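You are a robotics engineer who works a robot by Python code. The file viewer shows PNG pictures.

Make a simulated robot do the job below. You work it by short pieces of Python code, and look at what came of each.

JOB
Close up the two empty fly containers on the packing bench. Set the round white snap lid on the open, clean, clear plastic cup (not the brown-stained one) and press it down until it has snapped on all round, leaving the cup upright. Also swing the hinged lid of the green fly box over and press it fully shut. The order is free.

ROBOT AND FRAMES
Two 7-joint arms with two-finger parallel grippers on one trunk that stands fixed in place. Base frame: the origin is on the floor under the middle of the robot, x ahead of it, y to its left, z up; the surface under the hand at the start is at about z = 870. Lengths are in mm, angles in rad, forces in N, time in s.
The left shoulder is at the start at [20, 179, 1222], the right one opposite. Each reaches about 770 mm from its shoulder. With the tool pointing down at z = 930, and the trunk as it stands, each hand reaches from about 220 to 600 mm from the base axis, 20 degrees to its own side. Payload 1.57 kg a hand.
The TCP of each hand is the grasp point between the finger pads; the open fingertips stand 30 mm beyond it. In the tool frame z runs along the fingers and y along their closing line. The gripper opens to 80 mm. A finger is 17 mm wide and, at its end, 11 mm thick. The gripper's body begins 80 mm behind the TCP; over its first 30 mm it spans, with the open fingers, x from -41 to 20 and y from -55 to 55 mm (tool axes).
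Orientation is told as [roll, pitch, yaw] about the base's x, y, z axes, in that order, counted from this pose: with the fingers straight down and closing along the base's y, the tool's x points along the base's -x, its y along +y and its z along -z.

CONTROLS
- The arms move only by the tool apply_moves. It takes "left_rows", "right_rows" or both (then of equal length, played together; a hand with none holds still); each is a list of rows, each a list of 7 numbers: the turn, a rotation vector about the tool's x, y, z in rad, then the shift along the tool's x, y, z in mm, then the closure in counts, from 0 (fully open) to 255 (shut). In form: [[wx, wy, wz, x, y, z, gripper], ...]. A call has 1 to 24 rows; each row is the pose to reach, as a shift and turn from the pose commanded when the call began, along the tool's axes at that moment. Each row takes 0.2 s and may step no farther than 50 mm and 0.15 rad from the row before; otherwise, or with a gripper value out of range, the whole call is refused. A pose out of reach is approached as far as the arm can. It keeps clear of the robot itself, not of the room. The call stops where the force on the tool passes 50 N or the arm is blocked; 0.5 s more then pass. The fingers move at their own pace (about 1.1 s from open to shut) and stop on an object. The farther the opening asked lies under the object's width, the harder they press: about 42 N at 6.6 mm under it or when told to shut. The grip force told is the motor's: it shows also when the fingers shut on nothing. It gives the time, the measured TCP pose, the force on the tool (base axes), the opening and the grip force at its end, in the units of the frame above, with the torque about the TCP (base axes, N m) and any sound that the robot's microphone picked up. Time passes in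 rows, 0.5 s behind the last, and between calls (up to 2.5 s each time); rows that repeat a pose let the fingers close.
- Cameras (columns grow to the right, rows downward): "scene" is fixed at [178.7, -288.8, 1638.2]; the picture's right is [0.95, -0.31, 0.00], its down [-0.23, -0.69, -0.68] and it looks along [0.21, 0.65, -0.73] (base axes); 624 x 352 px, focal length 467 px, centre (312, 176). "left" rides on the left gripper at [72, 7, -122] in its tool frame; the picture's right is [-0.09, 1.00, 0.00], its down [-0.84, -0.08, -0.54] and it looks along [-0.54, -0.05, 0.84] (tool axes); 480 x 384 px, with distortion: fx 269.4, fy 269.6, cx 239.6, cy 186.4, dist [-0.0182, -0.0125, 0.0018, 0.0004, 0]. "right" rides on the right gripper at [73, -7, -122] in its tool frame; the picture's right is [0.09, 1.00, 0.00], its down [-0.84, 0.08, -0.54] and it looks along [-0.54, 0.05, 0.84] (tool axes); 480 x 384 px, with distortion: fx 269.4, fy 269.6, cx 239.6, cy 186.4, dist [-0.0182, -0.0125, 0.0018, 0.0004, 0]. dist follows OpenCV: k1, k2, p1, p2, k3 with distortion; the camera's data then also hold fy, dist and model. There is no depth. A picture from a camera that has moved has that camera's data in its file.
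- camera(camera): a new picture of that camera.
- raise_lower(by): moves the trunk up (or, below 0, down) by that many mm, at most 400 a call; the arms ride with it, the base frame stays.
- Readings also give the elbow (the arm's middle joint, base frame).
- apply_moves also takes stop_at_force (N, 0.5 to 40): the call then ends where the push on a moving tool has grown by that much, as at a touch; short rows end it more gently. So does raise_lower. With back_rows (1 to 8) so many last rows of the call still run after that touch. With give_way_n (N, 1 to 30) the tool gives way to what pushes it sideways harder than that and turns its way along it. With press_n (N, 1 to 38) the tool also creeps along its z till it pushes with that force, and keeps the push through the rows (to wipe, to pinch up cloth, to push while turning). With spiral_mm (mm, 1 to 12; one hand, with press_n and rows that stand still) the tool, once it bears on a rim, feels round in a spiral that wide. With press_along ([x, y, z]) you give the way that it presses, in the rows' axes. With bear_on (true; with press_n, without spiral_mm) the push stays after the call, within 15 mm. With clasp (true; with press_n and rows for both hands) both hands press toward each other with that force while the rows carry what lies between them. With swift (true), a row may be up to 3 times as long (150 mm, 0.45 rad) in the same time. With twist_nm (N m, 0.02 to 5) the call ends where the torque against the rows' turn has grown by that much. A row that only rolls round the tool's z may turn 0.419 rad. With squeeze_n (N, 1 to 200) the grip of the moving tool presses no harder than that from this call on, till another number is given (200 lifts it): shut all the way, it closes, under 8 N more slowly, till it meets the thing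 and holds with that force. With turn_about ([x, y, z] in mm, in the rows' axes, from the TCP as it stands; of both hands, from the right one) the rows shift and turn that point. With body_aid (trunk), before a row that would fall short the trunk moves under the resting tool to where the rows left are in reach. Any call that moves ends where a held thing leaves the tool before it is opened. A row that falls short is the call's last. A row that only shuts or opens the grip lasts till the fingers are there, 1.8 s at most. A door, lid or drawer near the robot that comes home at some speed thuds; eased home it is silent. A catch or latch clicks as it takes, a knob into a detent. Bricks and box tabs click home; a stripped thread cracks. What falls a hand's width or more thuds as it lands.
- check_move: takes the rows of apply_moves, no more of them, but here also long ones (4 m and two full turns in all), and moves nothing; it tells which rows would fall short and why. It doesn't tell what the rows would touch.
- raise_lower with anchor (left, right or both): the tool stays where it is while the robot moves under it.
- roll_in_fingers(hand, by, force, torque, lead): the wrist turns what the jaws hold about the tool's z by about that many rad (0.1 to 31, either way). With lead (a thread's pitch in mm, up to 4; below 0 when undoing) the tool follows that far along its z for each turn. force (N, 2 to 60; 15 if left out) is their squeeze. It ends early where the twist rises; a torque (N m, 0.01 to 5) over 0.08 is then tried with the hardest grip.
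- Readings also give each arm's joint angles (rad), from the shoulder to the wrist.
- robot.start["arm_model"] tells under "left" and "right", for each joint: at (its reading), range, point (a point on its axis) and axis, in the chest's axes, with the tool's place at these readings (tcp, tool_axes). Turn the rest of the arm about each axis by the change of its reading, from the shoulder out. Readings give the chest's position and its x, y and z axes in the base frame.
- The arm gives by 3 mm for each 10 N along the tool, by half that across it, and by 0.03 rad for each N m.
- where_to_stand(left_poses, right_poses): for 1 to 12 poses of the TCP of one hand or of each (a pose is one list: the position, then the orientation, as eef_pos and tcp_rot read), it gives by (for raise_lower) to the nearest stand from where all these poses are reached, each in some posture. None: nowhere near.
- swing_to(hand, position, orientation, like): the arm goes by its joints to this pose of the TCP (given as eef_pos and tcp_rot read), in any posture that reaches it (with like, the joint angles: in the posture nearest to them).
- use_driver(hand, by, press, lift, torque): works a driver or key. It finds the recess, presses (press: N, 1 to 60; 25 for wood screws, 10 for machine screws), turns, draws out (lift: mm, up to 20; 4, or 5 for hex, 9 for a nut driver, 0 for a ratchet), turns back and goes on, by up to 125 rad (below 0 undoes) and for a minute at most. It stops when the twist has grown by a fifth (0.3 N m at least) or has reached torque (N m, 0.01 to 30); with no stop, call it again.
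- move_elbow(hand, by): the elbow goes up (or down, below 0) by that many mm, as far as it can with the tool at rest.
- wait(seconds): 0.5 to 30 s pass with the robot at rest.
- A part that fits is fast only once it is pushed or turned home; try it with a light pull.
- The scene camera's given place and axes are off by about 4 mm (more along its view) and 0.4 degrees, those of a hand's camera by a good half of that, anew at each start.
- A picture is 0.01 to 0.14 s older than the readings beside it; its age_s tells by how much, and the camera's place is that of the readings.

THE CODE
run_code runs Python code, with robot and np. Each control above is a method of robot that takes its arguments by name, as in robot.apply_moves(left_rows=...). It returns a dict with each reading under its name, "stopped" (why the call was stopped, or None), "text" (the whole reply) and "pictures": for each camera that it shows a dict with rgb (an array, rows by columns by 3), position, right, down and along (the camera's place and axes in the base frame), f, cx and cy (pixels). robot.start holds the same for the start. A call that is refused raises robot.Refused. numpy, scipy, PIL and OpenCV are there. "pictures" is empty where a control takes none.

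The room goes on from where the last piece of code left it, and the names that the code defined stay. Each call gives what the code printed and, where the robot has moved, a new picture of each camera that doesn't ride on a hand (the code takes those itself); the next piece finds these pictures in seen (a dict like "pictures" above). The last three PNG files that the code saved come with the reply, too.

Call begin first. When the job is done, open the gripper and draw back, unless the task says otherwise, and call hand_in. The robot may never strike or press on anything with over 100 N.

Request:
begin()

```text
The code runs in /workdir/runs/start0.
time: 0.0
left_eef_pos: [416.6, 396.7, 1215.2]
left_tcp_rot: [0.0, 0.001, 0.001]
left_force: [-0.3, 0.3, -0.3]
left_wrist_torque: [0.0, 0.02, -0.01]
left_grip_width: 80.5
left_grip_force: 0.1
left_joint angles: [2.1, 1.021, -1.66, 1.189, 1.696, -2.011, 0.183]
left_elbow: [175.4, 413.5, 1306.4]
right_eef_pos: [461.2, -29.3, 1210.0]
right_tcp_rot: [0.002, 0.0, -0.002]
right_force: [0.6, 0.3, -0.7]
right_wrist_torque: [-0.05, 0.01, 0.0]
right_grip_width: 79.8
right_grip_force: 0.1
right_joint angles: [1.859, 0.215, -1.316, 1.108, -1.447, 1.974, -2.185]
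right_elbow: [293.4, -213.3, 1307.9]
trunk travel left (down, up): [-275.0, 295.0]
chest position: [0.2, -0.5, 1222.6]
chest axes: [[1.0, -0.0002, 0.0], [0.0002, 1.0, 0.0], [0.0, 0.0, 1.0]]
at 0 s; pictures: scene
```

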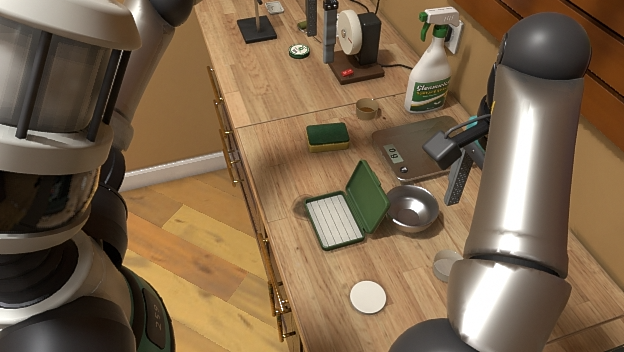

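```python
from PIL import Image
import json
print(robot.start.keys())
print(robot.start['arm_model'])
def save(p,name,s=2):
    im=Image.fromarray(p['rgb']); im=im.resize((im.width*s,im.height*s),Image.LANCZOS); im.save(name)
P={}
for c in ['scene','left','right']:
    r=robot.camera(camera=c); p=r['pictures'][c]; P[c]=p
    print({k:v for k,v in p.items() if k!='rgb'})
    save(p,c+'.png')
print(r['text'])
```

```text
dict_keys(['stopped', 'text', 'time', 'left_eef_pos', 'left_tcp_rot', 'left_force', 'left_wrist_torque', 'left_grip_width', 'left_grip_force', 'left_joint angles', 'left_elbow', 'right_eef_pos', 'right_tcp_rot', 'right_force', 'right_wrist_torque', 'right_grip_width', 'right_grip_force', 'right_joint angles', 'right_elbow', 'trunk travel left (down, up)', 'chest position', 'chest axes', 'pictures', 'arm_model'])
{'left': {'at': [2.09963, 1.02154, -1.65963, 1.18892, 1.69716, -2.0101, 0.18361], 'range': [[-1.15192, 2.96706], [-0.40143, 2.56563], [-2.56563, 2.56563], [0.03491, 2.51327], [-2.86234, 2.86234], [-2.00713, 2.00713], [-3.00197, 3.00197]], 'point': [[20.0, 113.2, 0.0], [20.0, 179.2, 0.0], [59.4, 253.7, 23.0], [173.3, 412.9, 86.7], [253.5, 426.6, 126.4], [416.2, 396.5, 204.1], [416.2, 396.5, 149.1]], 'axis': [[0.0, -1.0, 0.0], [-0.5046, 0.0, 0.8634], [-0.4507, -0.8529, -0.2634], [0.4373, 0.0463, -0.8981], [-0.8901, 0.1647, -0.4249], [-0.1823, -0.9832, 0.0009], [0.0006, 0.0008, 1.0]], 'slides': [False, False, False, False, False, False, False], 'tcp': [416.1, 396.3, -5.9], 'tool_axes': [[-1.0, -0.0003, 0.0006], [-0.0003, 1.0, -0.0008], [-0.0006, -0.0008, -1.0]]}, 'right': {'at': [1.85808, 0.2145, -1.31563, 1.10811, -1.4467, 1.97379, -2.18445], 'range': [[-1.15192, 2.96706], [-0.40143, 2.56563], [-2.56563, 2.56563], [0.03491, 2.51327], [-2.86234, 2.86234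], [-2.00713, 2.00713], [-3.00197, 3.00197]], 'point': [[20.0, -113.2, 0.0], [20.0, -179.2, 0.0], [101.9, -197.8, 24.2], [296.4, -214.4, 89.1], [364.3, -167.1, 126.1], [461.3, -29.9, 197.8], [461.3, -29.8, 142.8]], 'axis': [[0.0, -1.0, 0.0], [0.2833, 0.0, -0.959], [0.9371, -0.2128, 0.2769], [-0.3257, -0.2466, 0.9128], [0.531, 0.7511, 0.3923], [-0.8166, 0.5772, 0.0001], [0.0, 0.0002, -1.0]], 'slides': [False, False, False, False, False, False, False], 'tcp': [461.3, -29.8, -12.2], 'tool_axes': [[-1.0, 0.0017, 0.0], [0.0017, 1.0, 0.0002], [0.0, 0.0002, -1.0]]}}
{'position': array([ 178.7, -288.8, 1638.2]), 'right': array([ 0.9494, -0.3141,  0.    ]), 'down': array([-0.2298, -0.6947, -0.6816]), 'along': array([ 0.2141,  0.6471, -0.7317]), 'f': 466.9, 'cx': 312.0, 'cy': 176.0, 'age_s': 0.029}
{'position': array([ 343.5,  404.3, 1338.2]), 'right': array([ 0.0925,  0.9958, -0.0013]), 'down': array([ 0.8368, -0.077 ,  0.542 ]), 'along': array([ 0.5396, -0.0513, -0.8403]), 'f': 269.4, 'cx': 239.6, 'cy': 186.4, 'fy': 269.6, 'dist': array([-0.0182, -0.0125,  0.0018,  0.0004,  0.    ]), 'model': 'radial', 'age_s': 0.047}
{'position': array([ 389.4,  -37.3, 1330.1]), 'right': array([-9.130e-02,  9.958e-01,  7.000e-04]), 'down': array([0.8369, 0.0763, 0.542 ]), 'along': array([ 0.5397,  0.0501, -0.8403]), 'f': 269.4, 'cx': 239.6, 'cy': 186.4, 'fy': 269.6, 'dist': array([-0.0182, -0.0125,  0.0018,  0.0004,  0.    ]), 'model': 'radial', 'age_s': 0.038}
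taken
at 0 s; pictures: scene.png, left.png, right.png
```

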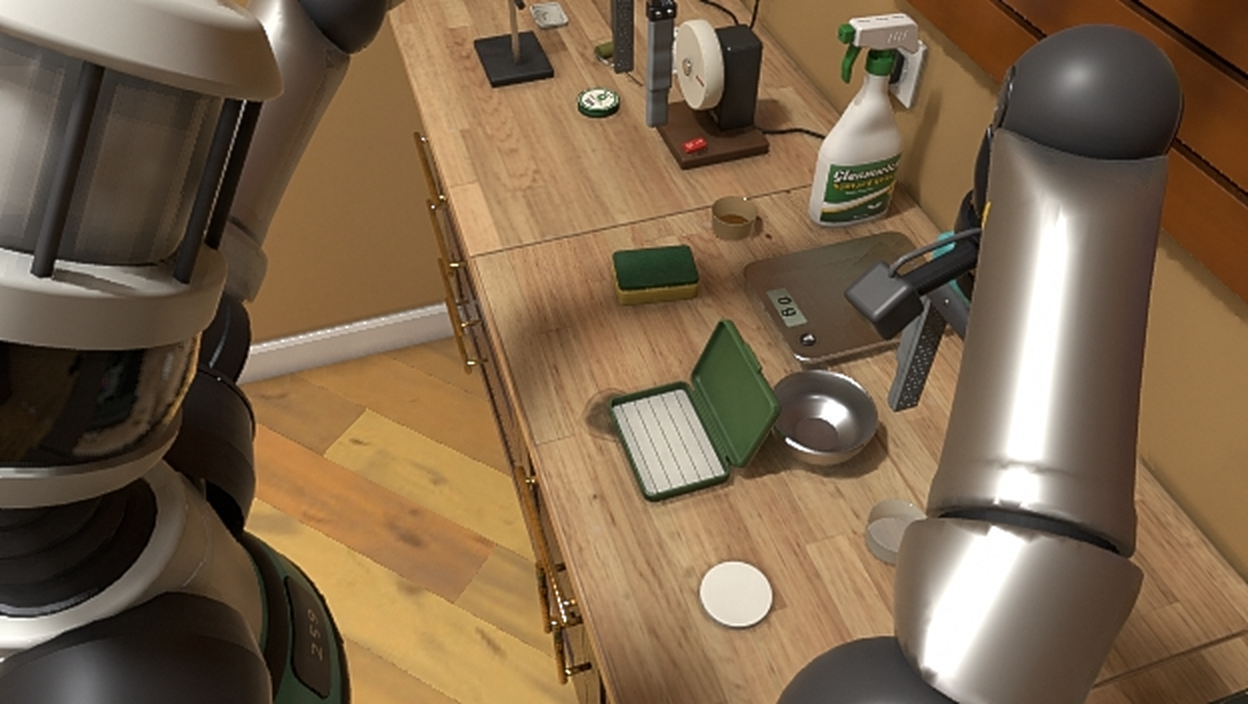

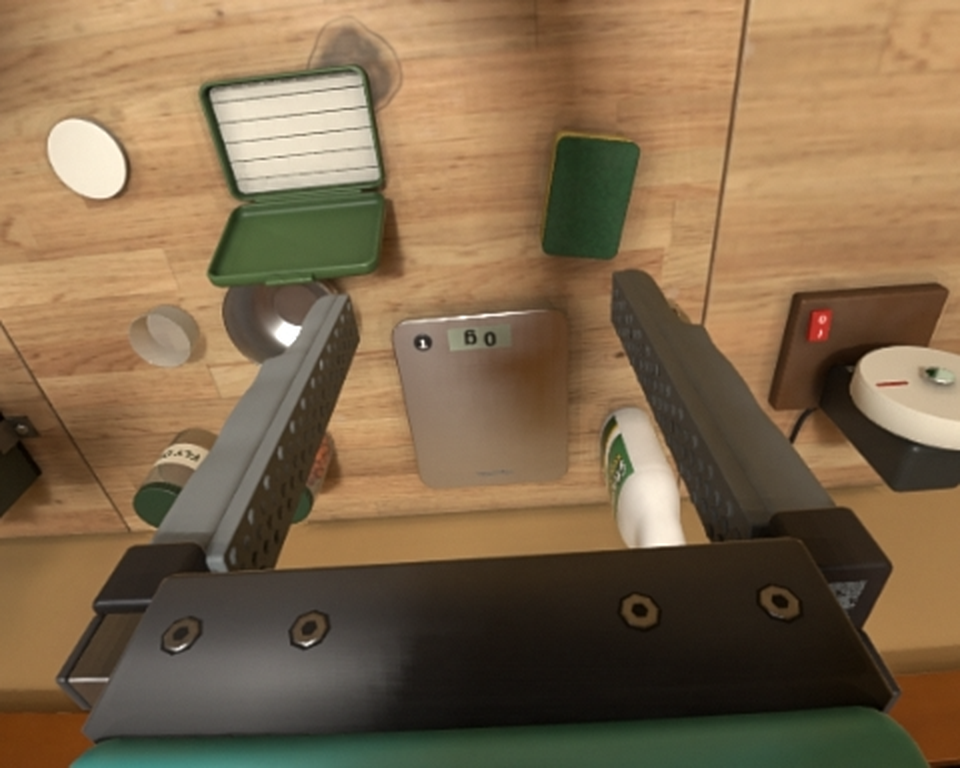

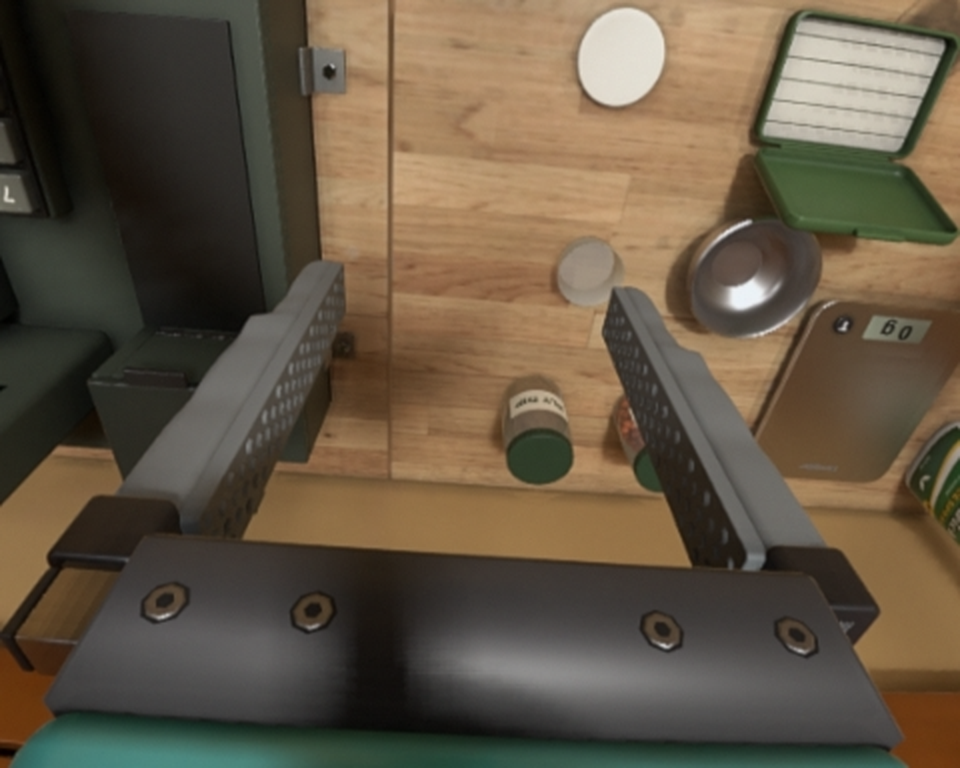

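```python
import cv2
from scipy.spatial.transform import Rotation as Rot
np.set_printoptions(precision=2,suppress=True,linewidth=150)
def ray(p,u,v):
    if 'dist' in p:
        K=np.array([[p['f'],0,p['cx']],[0,p['fy'],p['cy']],[0,0,1]])
        x,y=cv2.undistortPoints(np.array([[[u,v]]],float),K,np.array(p['dist']))[0,0]
    else:
        x=(u-p['cx'])/p['f']; y=(v-p['cy'])/p['f']
    d=x*np.array(p['right'])+y*np.array(p['down'])+np.array(p['along'])
    return np.array(p['position']),d/np.linalg.norm(d)
def onz(p,u,v,z):
    o,d=ray(p,u,v); return o+d*(z-o[2])/d[2]
def tri(obs):
    A=np.zeros((3,3));b=np.zeros(3)
    for p,u,v in obs:
        o,d=ray(p,u,v); M=np.eye(3)-np.outer(d,d); A+=M;b+=M@o
    X=np.linalg.solve(A,b)
    res=[np.linalg.norm(np.cross(X-ray(p,u,v)[0],ray(p,u,v)[1])) for p,u,v in obs]
    return X,np.array(res)
def proj(p,X):
    X=np.atleast_2d(X)-np.array(p['position'])
    c=np.stack([X@np.array(p['right']),X@np.array(p['down']),X@np.array(p['along'])],1)
    K=np.array([[p['f'],0,p['cx']],[0,p.get('fy',p['f']),p['cy']],[0,0,1]])
    return cv2.projectPoints(c.astype(float),np.zeros(3),np.zeros(3),K,np.array(p.get('dist',np.zeros(5)),float))[0][:,0]
def h(u,v): return ((u+.5)/2-.5,(v+.5)/2-.5)
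S,L,R=P['scene'],P['left'],P['right']
print('lid',tri([(S,*h(736,594)),(L,*h(88,158)),(R,*h(621,57))]))
print('cup',tri([(S,*h(897,530)),(L,*h(164,336)),(R,*h(587,271))]))
print('bowl',tri([(S,*h(824,414)),(R,*h(755,278))]))
print('box front right',tri([(S,*h(648,498)),(L,*h(201,86)),(R,*h(797,12))]))
print('box front left',tri([(S,*h(607,402)),(L,*h(364,66)),(R,*h(959,37))]))
print('box back right',tri([(S,*h(730,474)),(L,*h(236,197)),(R,*h(754,139))]))
print('box back left',tri([(S,*h(689,381)),(L,*h(384,187)),(R,*h(908,156))]))
print('lid top right',tri([(S,*h(780,405)),(L,*h(209,280)),(R,*h(790,230))]))
print('lid top left',tri([(S,*h(728,320)),(L,*h(376,270)),(R,*h(958,240))]))
```

```text
lid (array([399.83,  70.6 , 875.11]), array([4.16, 1.69, 4.25]))
cup (array([563.42,  76.5 , 887.34]), array([5.4 , 1.59, 5.05]))
bowl (array([518.84, 166.34, 979.31]), array([1.9, 1.9]))
box front right (array([358.06, 187.85, 881.4 ]), array([3.78, 1.34, 4.39]))
box front left (array([357.11, 314.91, 881.81]), array([3.6 , 1.36, 4.7 ]))
box back right (array([443.45, 187.59, 881.51]), array([4.9 , 1.49, 4.84]))
box back left (array([445.29, 313.59, 884.87]), array([6.03, 1.68, 6.93]))
lid top right (array([485.08, 188.99, 969.64]), array([5.7 , 4.64, 3.17]))
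lid top left (array([484.61, 313.59, 966.69]), array([4.14, 1.17, 5.03]))
at 0 s; pictures: none, as the robot has not moved
```

```python
R0=np.diag([-1.,1,-1])
def Rof(rpy): return Rot.from_euler('xyz',rpy).as_matrix()@R0
def rpyof(Rm): return Rot.from_matrix(Rm@R0).as_euler('xyz')
ST=dict(robot.start)
GR={'left':0,'right':0}
def upd(r):
    for k,v in r.items():
        if k not in('pictures',): ST[k]=v
    return r
def pose(hand): return np.array(ST[hand+'_eef_pos'],float),Rof(ST[hand+'_tcp_rot'])
def show(hand):
    print(hand,'t',ST['time'],'pos',ST[hand+'_eef_pos'],'rot',ST[hand+'_tcp_rot'],'F',ST[hand+'_force'],'T',ST[hand+'_wrist_torque'],'w',ST[hand+'_grip_width'],'gf',ST[hand+'_grip_force'],'stop',ST['stopped'])
def rows_for(hand,wps,step=30,rstep=0.1):
    # wps: list of (pos,R,grip)
    p0,Rs=pose(hand); pp,Rp=p0,Rs; rows=[]
    for p,Rm,g in wps:
        p=np.array(p,float); Rm=Rp if Rm is None else Rm
        rv=Rot.from_matrix(Rp.T@Rm).as_rotvec()
        n=max(1,int(np.ceil(max(np.linalg.norm(p-pp)/step,np.linalg.norm(rv)/rstep))))
        for i in range(1,n+1):
            pi=pp+(p-pp)*i/n; Ri=Rp@Rot.from_rotvec(rv*i/n).as_matrix()
            rows.append([*map(float,Rot.from_matrix(Rs.T@Ri).as_rotvec()),*map(float,Rs.T@(pi-p0)),int(g)])
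        pp,Rp=p,Rm
    return rows
def go(hand,pos,Rm=None,g=None,step=30,rstep=0.1,check=True,hold=0,quiet=False,**kw):
    if g is None: g=GR[hand]
    GR[hand]=g
    if Rm is not None and np.shape(Rm)==(3,): Rm=Rof(Rm)
    if Rm is None: Rm=pose(hand)[1]
    while True:
        rows=rows_for(hand,[(pos,Rm,g)],step,rstep)
        rows+= [rows[-1]]*hold
        more=len(rows)>24
        rows=rows[:24]
        r=upd(robot.apply_moves(**{hand+'_rows':rows},**kw))
        if r['stopped'] or not more: break
    if not quiet: show(hand)
    extra=[l for l in r['text'].split('\n') if not l.startswith(('left_','right_','time','trunk','chest'))]
    if extra and not quiet: print(extra)
    return r
def chk(hand,wps):
    rows=rows_for(hand,wps,step=60,rstep=0.3)
    return robot.check_move(**{hand+'_rows':rows})['text']
def cam(c,name=None,s=2):
    p=robot.camera(camera=c)['pictures'][c]
    if name: save(p,name,s)
    return p
def crop(p,box,name,s=6):
    im=Image.fromarray(p['rgb']).crop(box); im.resize((im.width*s,im.height*s),Image.BICUBIC).save(name)
print(chk('right',[((400,70,1020),Rof([0,0,0]),0)]))
r=go('right',(400,70,1020),[0,0,0])
print(r['text'])
A1=cam('right','a1.png')
```

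```text
every row is in reach
right t 2.1 pos [399.0, 68.3, 1021.3] rot [0.002, 0.0, -0.002] F [-0.5, 0.7, 0.1] T [0.01, 0.01, -0.02] w 79.8 gf 0.0 stop None
["right joints allow a turn about the tool's z of: [4.887, -1.222]"]
time: 2.1
left_eef_pos: [416.6, 396.5, 1215.4]
left_tcp_rot: [0.0, 0.001, 0.001]
left_force: [-0.2, 1.0, -0.7]
left_wrist_torque: [0.0, 0.0, 0.0]
left_grip_width: 80.5
left_grip_force: 0.1
left_joint angles: [2.096, 1.025, -1.66, 1.194, 1.698, -2.007, 0.185]
left_elbow: [175.4, 413.5, 1306.4]
right_eef_pos: [399.0, 68.3, 1021.3]
right_tcp_rot: [0.002, 0.0, -0.002]
right_force: [-0.5, 0.7, 0.1]
right_wrist_torque: [0.01, 0.01, -0.02]
right_grip_width: 79.8
right_grip_force: 0.0
right_joint angles: [1.651, 0.122, -1.653, 1.473, -1.485, 1.508, -1.794]
right_elbow: [310.7, -186.6, 1242.9]
right joints allow a turn about the tool's z of: [4.887, -1.222]
trunk travel left (down, up): [-275.0, 295.0]
chest position: [-0.5, -0.1, 1223.5]
chest axes: [[1.0, 0.0, 0.0001], [0.0, 1.0, 0.0001], [-0.0001, -0.0001, 1.0]]
at 2 s; pictures: scene, a1.png
```

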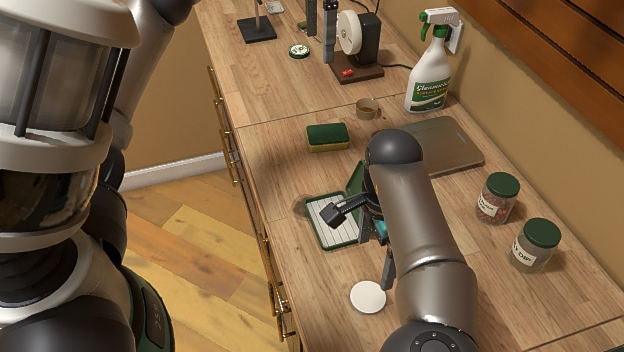

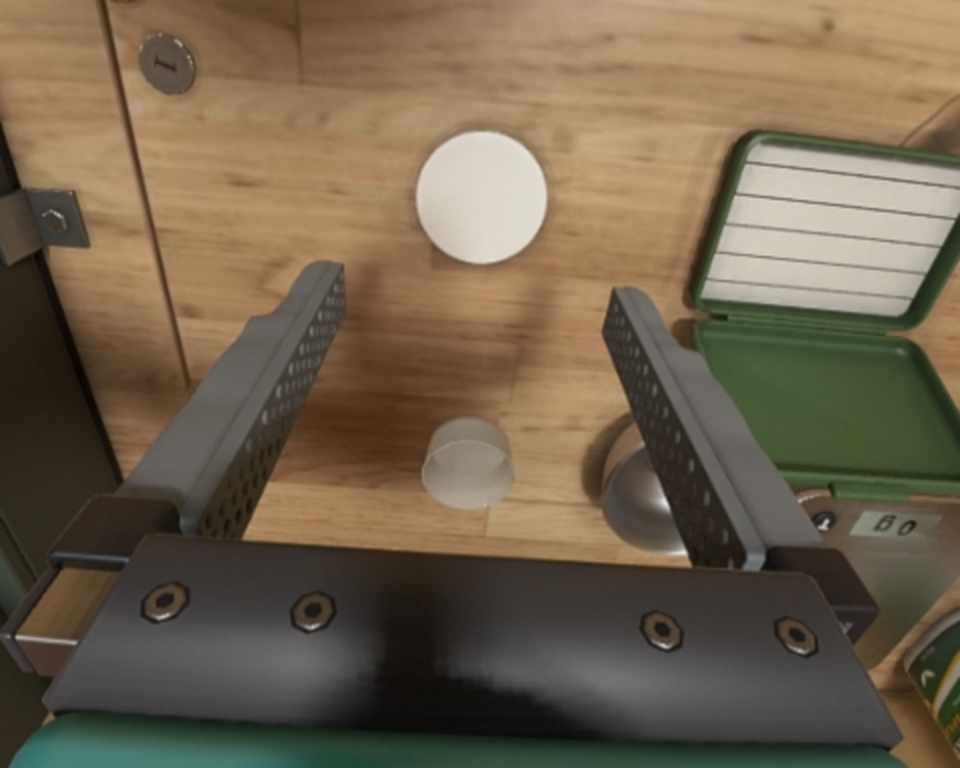

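```python
go('right',(430,70,945),[0,0,0])
A2=cam('right','a2.png')
go('right',(430,70,1000),[0,0,0])
go('right',(560,70,985),[0,0,0])
A3=cam('right','a3.png')
```

```text
right t 3.2 pos [429.4, 69.8, 943.3] rot [0.002, 0.001, -0.002] F [-0.1, -0.1, 0.1] T [0.03, 0.01, 0.01] w 79.8 gf 0.0 stop None
["right joints allow a turn about the tool's z of: [4.887, -1.047]"]
right t 4.2 pos [433.7, 69.9, 999.3] rot [-0.002, -0.001, 0.003] F [0.4, -0.2, -0.2] T [0.01, 0.01, -0.04] w 79.8 gf 0.1 stop None
["right joints allow a turn about the tool's z of: [4.887, -1.047]"]
right t 5.7 pos [522.6, 69.3, 988.3] rot [-0.002, 0.0, 0.005] F [0.7, -0.3, -0.5] T [-0.03, -0.01, 0.0] w 79.8 gf 0.0 stop None
['right hand out of reach, approached as far as the arm can: row 4 (row 4: the arm is stretched; short by 9.0 mm and 0.0 rad)', "right joints allow a turn about the tool's z of: [5.585, -0.524]"]
at 6 s; pictures: scene, a2.png, a3.png
```

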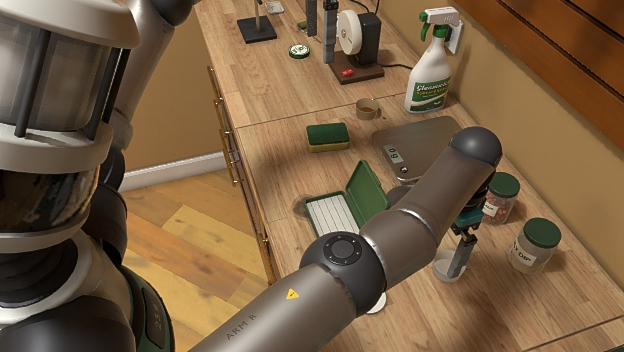

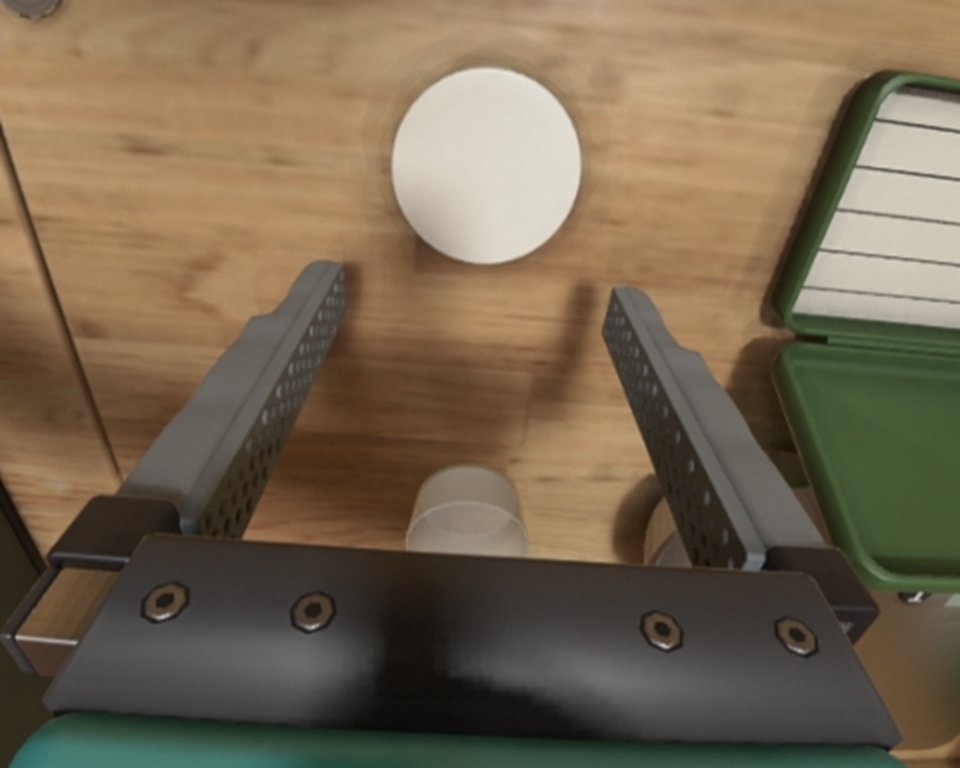

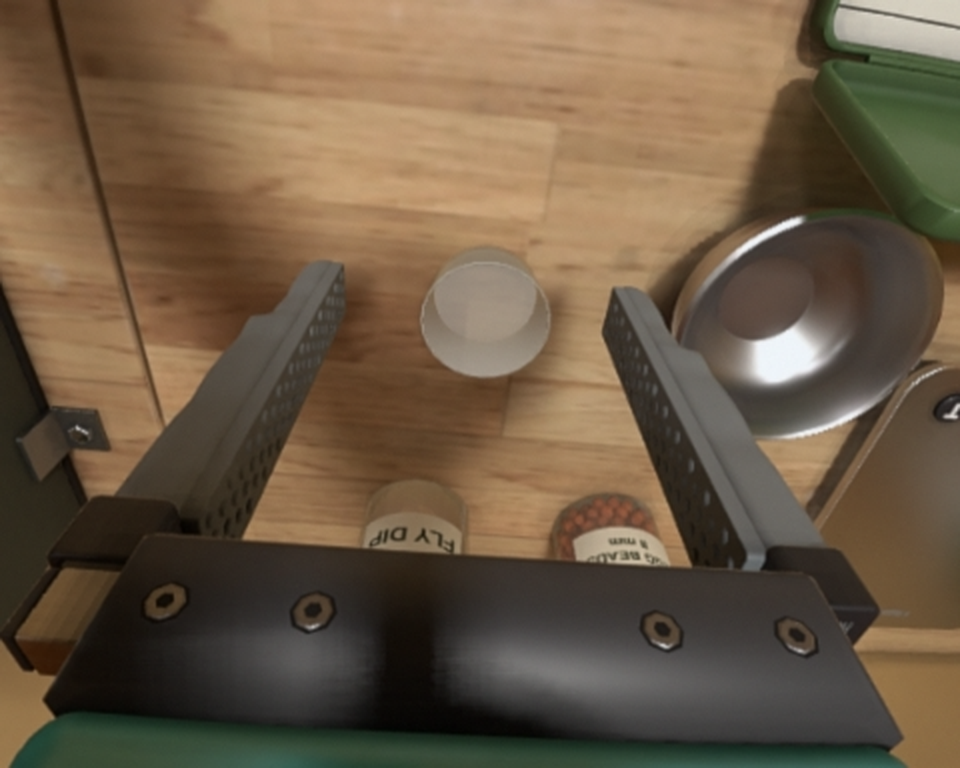

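```python
from scipy.optimize import least_squares
from scipy.ndimage import map_coordinates, gaussian_filter
def edge_pts(p,c,r0,r1,n=72,ch=2,sign=-1):
    im=gaussian_filter(p['rgb'][...,ch].astype(float),0.6)
    pts=[]
    for a in np.linspace(0,2*np.pi,n,endpoint=False):
        rs=np.arange(r0,r1,0.1)
        v=map_coordinates(im,[c[1]+rs*np.sin(a),c[0]+rs*np.cos(a)],order=3,mode='nearest')
        g=sign*np.gradient(v); i=np.argmax(g)
        pts.append((c[0]+rs[i]*np.cos(a),c[1]+rs[i]*np.sin(a)))
    return np.array(pts)
def fitc(obs,x0,fixz=None):
    def f(x):
        z=x[2] if fixz is None else fixz
        out=[]
        for p,pts in obs:
            for u,v in pts:
                X=onz(p,u,v,z); out.append(np.hypot(X[0]-x[0],X[1]-x[1])-x[3])
        return np.array(out)
    s=least_squares(f,x0,loss='soft_l1',f_scale=0.3); return s.x,np.std(s.fun)
e1=edge_pts(A1,h(482,197),25,40); e2=edge_pts(A2,h(487,165),40,56); e0=edge_pts(R,h(621,57),17,28)
for z in (872,875,878):
    for p,e in((R,e0),(A1,e1),(A2,e2)): print(z,fitc([(p,e)],[400,70,z,30],z))
print(fitc([(R,e0),(A1,e1),(A2,e2)],[400,70,875,30]))
crop(A3,(200,110,290,200),'c3.png',10); crop(A1,(195,190,285,280),'c1.png',10); crop(seen['scene'],(330,230,490,330),'cs.png',6)
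```

```text
872 (array([397.33,  68.69, 872.  ,  31.98]), np.float64(0.1256772019593096))
872 (array([398.62,  68.83, 872.  ,  32.25]), np.float64(0.08743080077737171))
872 (array([398.57,  68.73, 871.1 ,  32.4 ]), np.float64(0.05534248239299534))
875 (array([397.28,  68.  , 875.  ,  31.78]), np.float64(0.12485383201378258))
875 (array([397.82,  68.75, 875.06,  31.89]), np.float64(0.08645632269627093))
875 (array([397.92,  68.64, 875.  ,  31.89]), np.float64(0.054479987460818675))
878 (array([397.23,  67.3 , 878.  ,  31.57]), np.float64(0.12403059728100214))
878 (array([397.02,  68.67, 878.1 ,  31.53]), np.float64(0.08548213925202314))
878 (array([397.27,  68.54, 877.97,  31.39]), np.float64(0.05361750748879441))
(array([397.8 ,  68.55, 874.75,  31.91]), np.float64(0.3401682443641167))
at 6 s; pictures: c3.png, c1.png, cs.png
```

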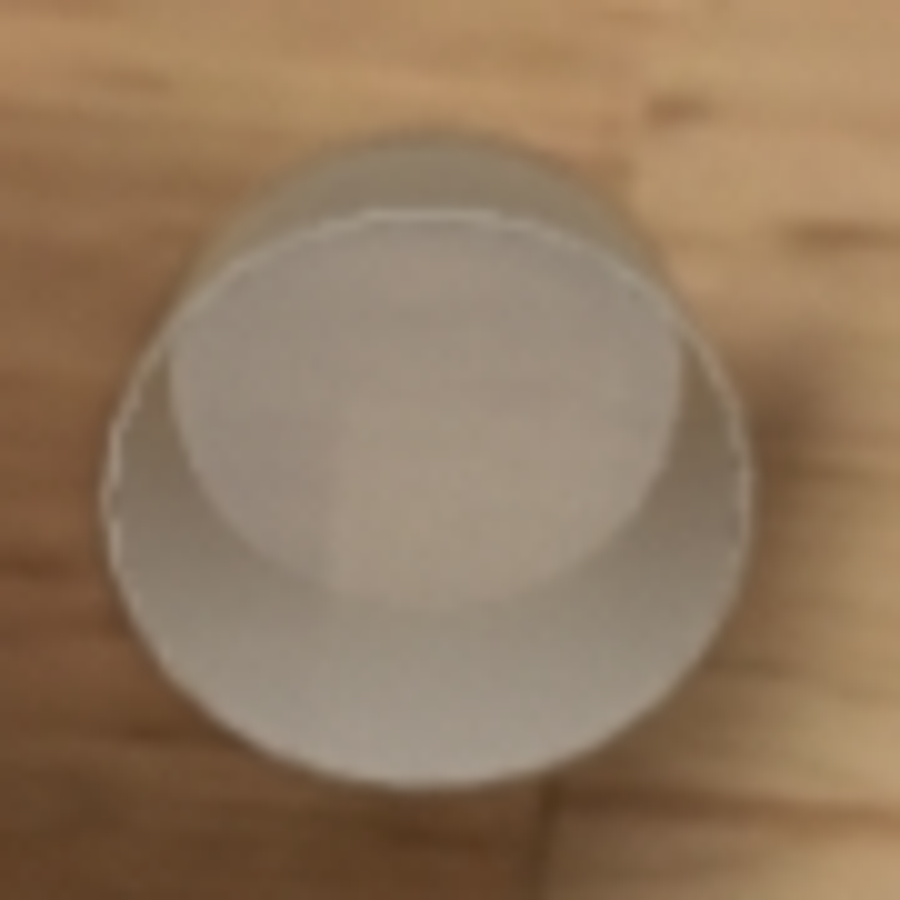

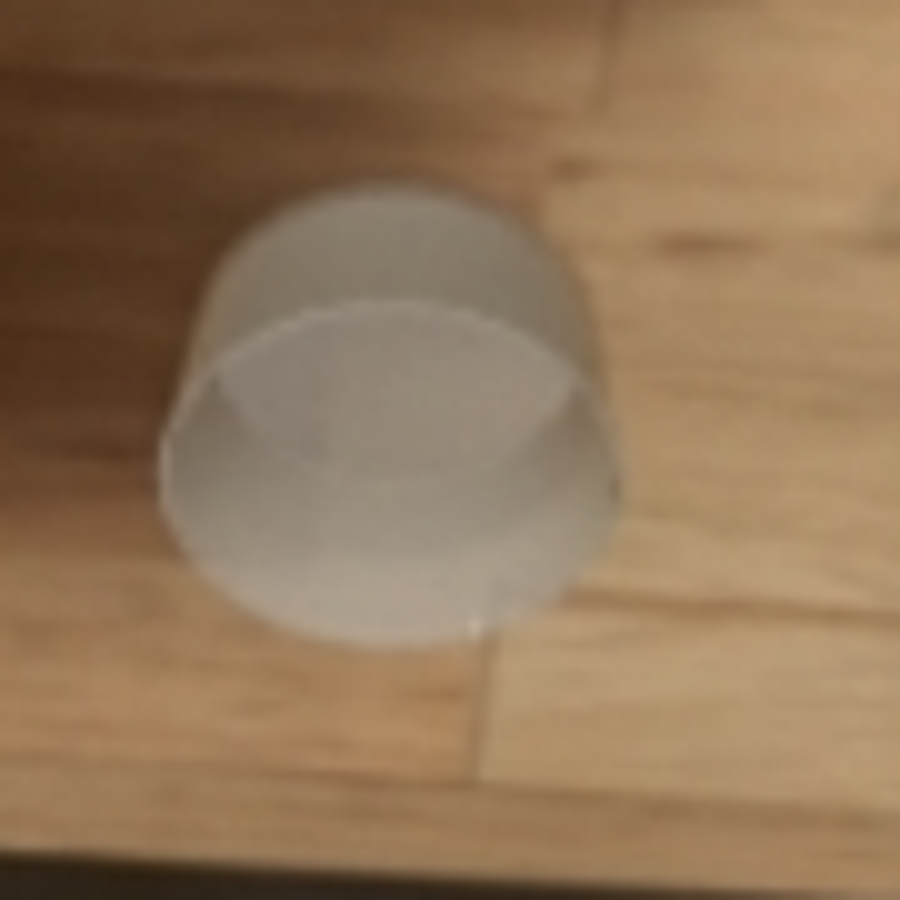

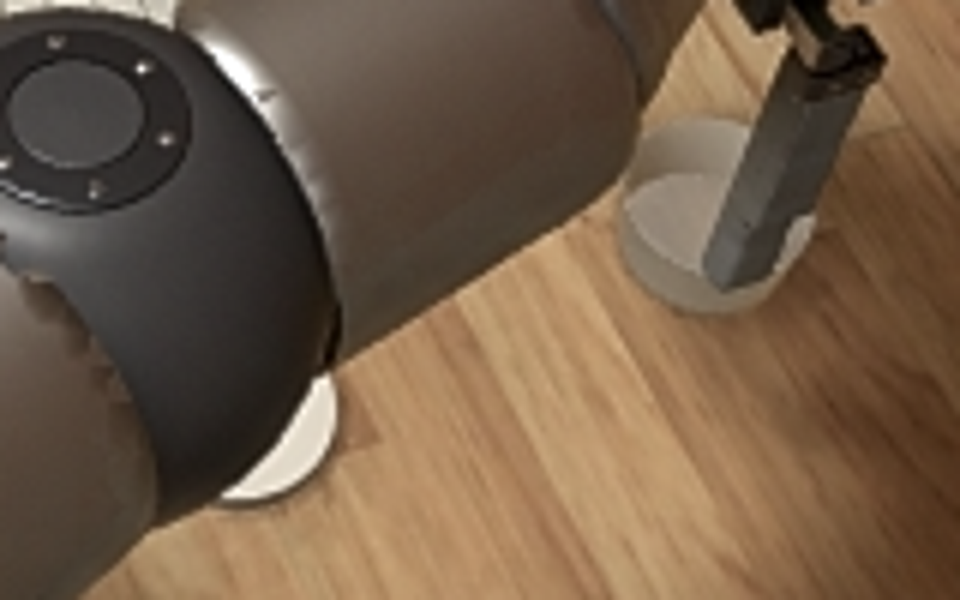

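```python
def cp(pts,box,s): return np.array([((u+.5)/s-.5+box[0],(v+.5)/s-.5+box[1]) for u,v in pts])
r3=cp([(430,214),(300,240),(180,325),(112,440),(108,520),(150,640),(270,750),(430,788),(600,745),(710,630),(752,500),(738,420),(680,320),(560,238)],(200,110),10)
r1=cp([(390,302),(280,328),(200,385),(163,470),(200,565),(290,628),(390,646),(500,620),(590,555),(621,475),(585,385),(500,325)],(195,190),10)
print(fitc([(A3,r3),(A1,r1)],[560,70,900,30]))
for z in (895,900,905,910):
    for p,e in((A1,r1),(A3,r3)): print(z,fitc([(p,e)],[560,70,z,30],z))
b3=cp([(172,350),(200,480),(300,575),(430,607),(560,575),(650,480),(683,360),(430,135),(300,170),(560,170)],(200,110),10)
b1=cp([(390,185),(280,220),(500,220),(390,480),(270,440),(520,440),(222,380),(572,380)],(195,190),10)
print(fitc([(A3,b3),(A1,b1)],[560,70,870,30]))
for hand in ('left','right'):
  for pit in (0,-0.15,-0.3,-0.45):
    r=robot.where_to_stand(**{hand+'_poses':[[398,68,900,0,pit,0],[398,68,980,0,pit,0],[563,70,980,0,pit,0],[563,70,925,0,pit,0]]})
    print(hand,pit,r['text'])
print(Rof([0,-0.3,0])[:,2])
```

```text
(array([559.76,  75.96, 896.27,  28.37]), np.float64(0.4391881128643849))
895 (array([560.79,  75.55, 893.19,  28.34]), np.float64(0.3779199622730394))
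895 (array([560.48,  76.33, 894.98,  28.6 ]), np.float64(0.18256524776649258))
900 (array([556.05,  75.26, 900.  ,  27.77]), np.float64(0.3701261703044563))
900 (array([557.9 ,  76.03, 900.  ,  27.93]), np.float64(0.1782048066052476))
905 (array([551.3 ,  74.98, 905.  ,  27.19]), np.float64(0.3623343592740935))
905 (array([555.32,  75.72, 904.97,  27.27]), np.float64(0.17384775999957044))
910 (array([546.55,  74.69, 910.  ,  26.62]), np.float64(0.35455092900698015))
910 (array([552.74,  75.42, 910.  ,  26.6 ]), np.float64(0.169497848398423))
(array([558.28,  75.83, 870.95,  24.59]), np.float64(0.4164021429509152))
left 0 by: None
left -0.15 by: None
left -0.3 by: None
left -0.45 by: None
right 0 by: None
right -0.15 by: None
right -0.3 by: None
right -0.45 by: -100.0
[ 0.3   0.   -0.96]
at 6 s; pictures: scene
```

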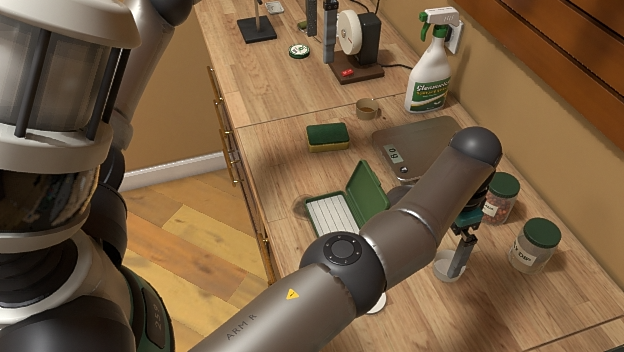

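```python
go('right',(420,-60,1050),[0,0,0])
go('right',(380,-200,1150),[0,0,0])
for hand in ('left','right'):
  for pit in (0,-0.15,-0.3,-0.45,-0.6):
    out=[]
    for q in ([398,68,900],[398,68,960],[560,76,960],[560,76,922]):
        r=robot.where_to_stand(**{hand+'_poses':[q+[0,pit,0]]}); out.append(r['text'])
    print(hand,pit,out)
```

```text
right t 7.6 pos [417.7, -54.2, 1050.2] rot [0.0, -0.001, -0.006] F [0.5, 0.4, -0.3] T [0.01, -0.02, 0.0] w 79.8 gf 0.1 stop None
["right joints allow a turn about the tool's z of: [5.061, -1.047]"]
right t 9.5 pos [385.6, -202.1, 1148.5] rot [0.001, -0.002, 0.006] F [0.7, -0.2, -0.1] T [0.02, 0.01, 0.0] w 79.8 gf 0.0 stop None
["right joints allow a turn about the tool's z of: [5.236, -0.698]"]
left 0 ['by: 0.0', 'by: 0.0', 'by: None', 'by: None']
left -0.15 ['by: 0.0', 'by: 0.0', 'by: 0.0', 'by: -100.0']
left -0.3 ['by: 0.0', 'by: 0.0', 'by: 0.0', 'by: -100.0']
left -0.45 ['by: 0.0', 'by: 0.0', 'by: -100.0', 'by: -100.0']
left -0.6 ['by: 0.0', 'by: 0.0', 'by: 0.0', 'by: 0.0']
right 0 ['by: -100.0', 'by: 0.0', 'by: None', 'by: None']
right -0.15 ['by: 0.0', 'by: 0.0', 'by: None', 'by: None']
right -0.3 ['by: 0.0', 'by: 0.0', 'by: None', 'by: None']
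right -0.45 ['by: 0.0', 'by: 0.0', 'by: -100.0', 'by: -100.0']
right -0.6 ['by: 0.0', 'by: 0.0', 'by: -100.0', 'by: -100.0']
at 9 s; pictures: scene
```

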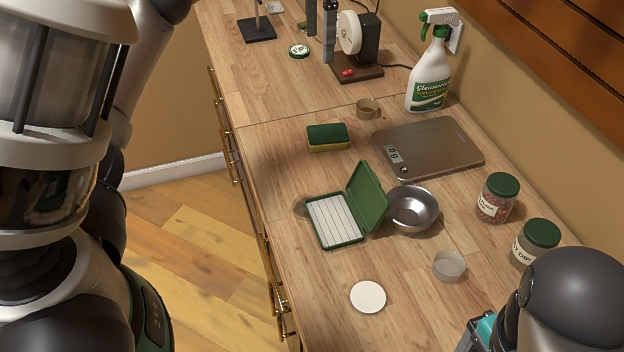

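```python
r=upd(robot.wait(seconds=1)); show('right')
B0=cam('right','b0.png')
print(chk('left',[((440,250,1080),Rof([0,0,0]),0)]))
go('left',(440,250,1080),[0,0,0],hold=2)
r=upd(robot.wait(seconds=1)); show('left')
B1=cam('left','b1.png')
```

```text
right t 10.5 pos [385.7, -202.1, 1148.2] rot [0.0, 0.0, 0.004] F [0.5, -0.2, -0.3] T [-0.02, -0.02, -0.04] w 79.8 gf 0.2 stop None
every row is in reach
left t 12.4 pos [440.8, 250.7, 1079.0] rot [0.0, 0.003, 0.001] F [0.4, 0.0, -0.9] T [-0.01, 0.04, 0.0] w 80.5 gf 0.1 stop None
["left joints allow a turn about the tool's z of: [3.665, -2.269]"]
left t 13.4 pos [440.9, 250.9, 1079.4] rot [-0.002, 0.001, 0.001] F [-0.6, 0.6, 0.8] T [-0.04, 0.02, -0.02] w 80.5 gf 0.0 stop None
at 13 s; pictures: scene, b0.png, b1.png
```

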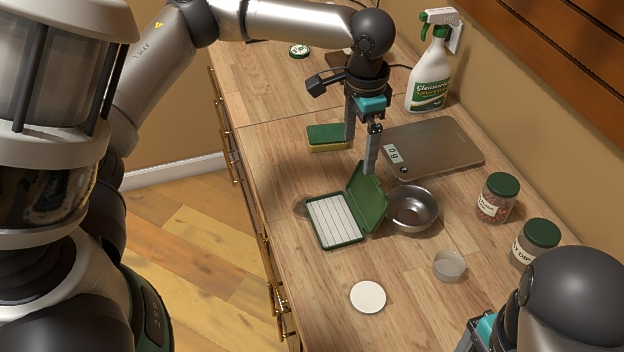

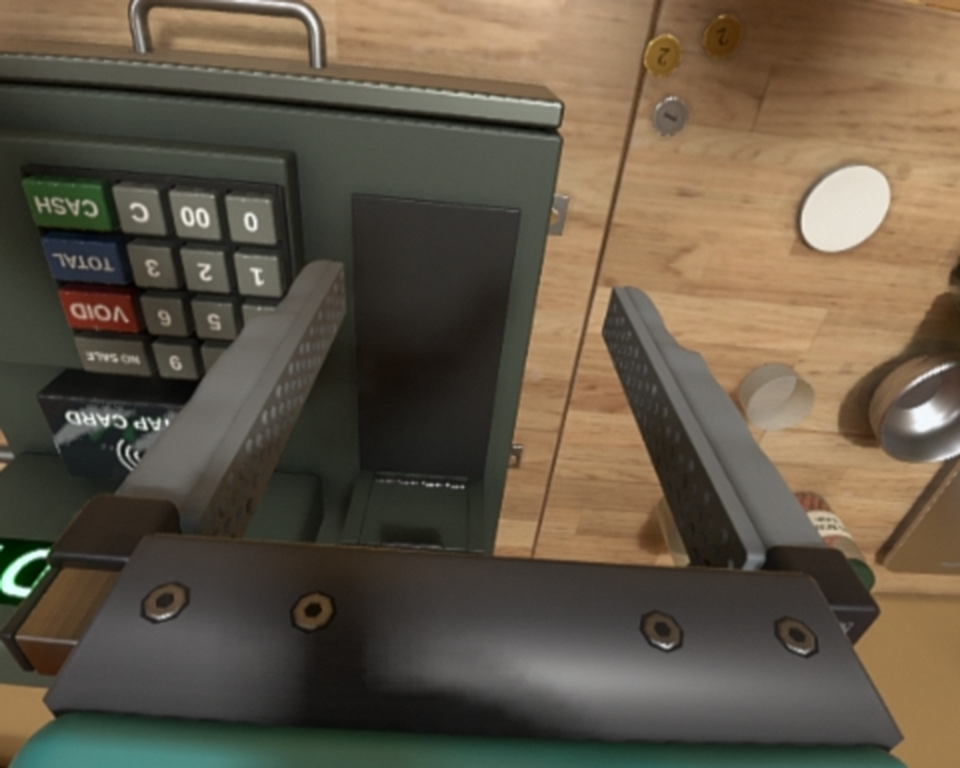

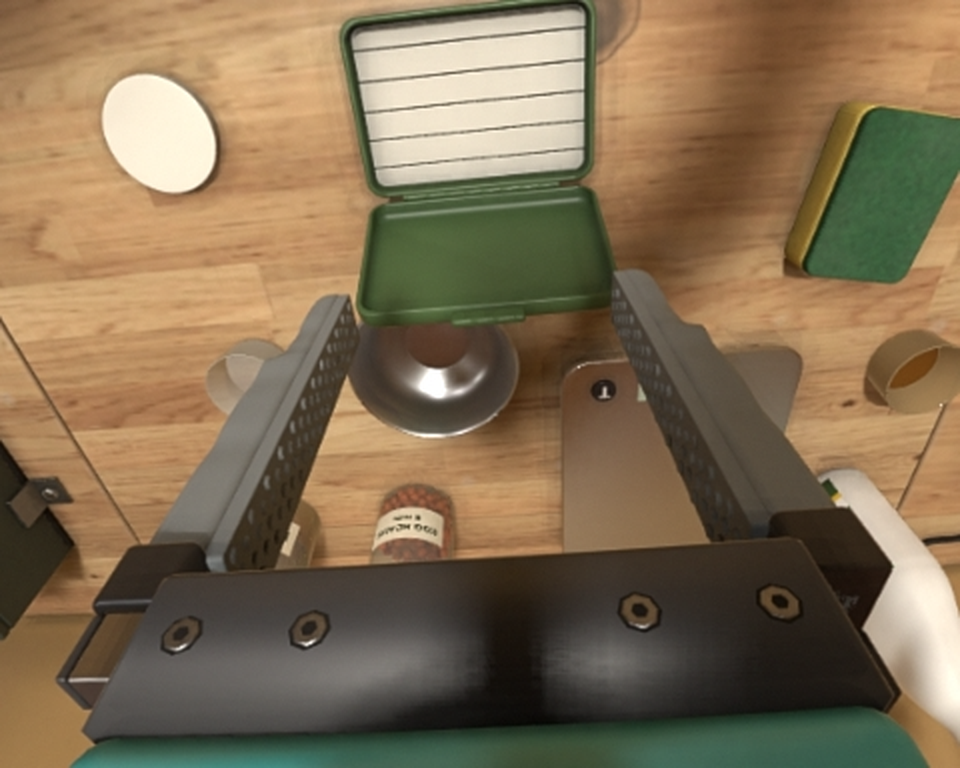

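```python
go('right',(385,-202,1270),[0,0,0],hold=1)
r=upd(robot.raise_lower(by=-80)); print(r['text'])
```

```text
right t 14.8 pos [383.7, -201.2, 1273.1] rot [0.0, 0.0, 0.004] F [-0.2, 0.7, -0.5] T [0.02, 0.04, 0.02] w 79.8 gf 0.0 stop None
["right joints allow a turn about the tool's z of: [5.585, -0.698]"]
time: 16.4
left_eef_pos: [441.5, 251.1, 1000.5]
left_tcp_rot: [-0.002, 0.001, 0.001]
left_force: [0.1, -0.2, 0.7]
left_wrist_torque: [0.03, -0.03, -0.01]
left_grip_width: 80.5
left_grip_force: 0.0
left_joint angles: [1.871, 0.918, -1.789, 1.597, 1.754, -1.588, 0.661]
left_elbow: [209.8, 392.1, 1198.8]
right_eef_pos: [383.1, -202.2, 1192.3]
right_tcp_rot: [0.0, 0.0, 0.004]
right_force: [0.1, 0.5, -0.2]
right_wrist_torque: [-0.03, 0.0, 0.01]
right_grip_width: 79.8
right_grip_force: 0.0
right_joint angles: [2.3, 0.771, -1.749, 1.525, -1.058, 1.925, -2.346]
right_elbow: [194.5, -362.1, 1295.4]
trunk travel left (down, up): [-199.0, 371.0]
chest position: [0.3, 0.2, 1147.5]
chest axes: [[1.0, 0.0, 0.0001], [0.0, 1.0, 0.0001], [-0.0001, -0.0001, 1.0]]
at 16 s; pictures: scene
```

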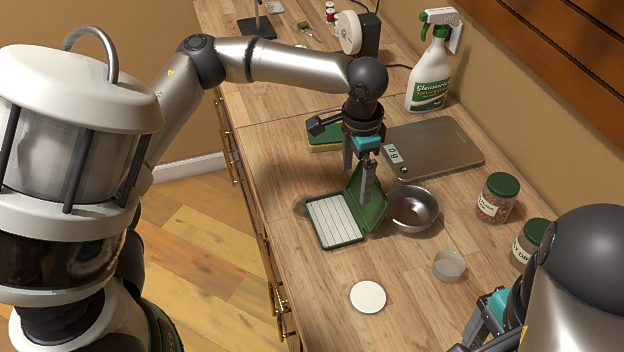

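```python
B2=cam('left','b2.png')
go('left',(380,250,1030),[0,0,0],hold=1)
B3=cam('left','b3.png')
go('left',(400,130,1030),[0,0,0],hold=1)
B4=cam('left','b4.png')
```

```text
left t 17.4 pos [380.0, 249.3, 1026.9] rot [0.0, -0.001, 0.001] F [-0.8, 0.4, 0.0] T [0.0, 0.01, 0.01] w 80.5 gf 0.1 stop None
["left joints allow a turn about the tool's z of: [3.84, -2.269]"]
left t 18.9 pos [400.7, 131.8, 1030.1] rot [0.0, 0.003, 0.001] F [0.8, 0.2, 0.1] T [0.06, -0.01, -0.01] w 80.5 gf 0.2 stop None
["left joints allow a turn about the tool's z of: [4.014, -2.269]"]
at 19 s; pictures: scene, b2.png, b3.png, b4.png
```

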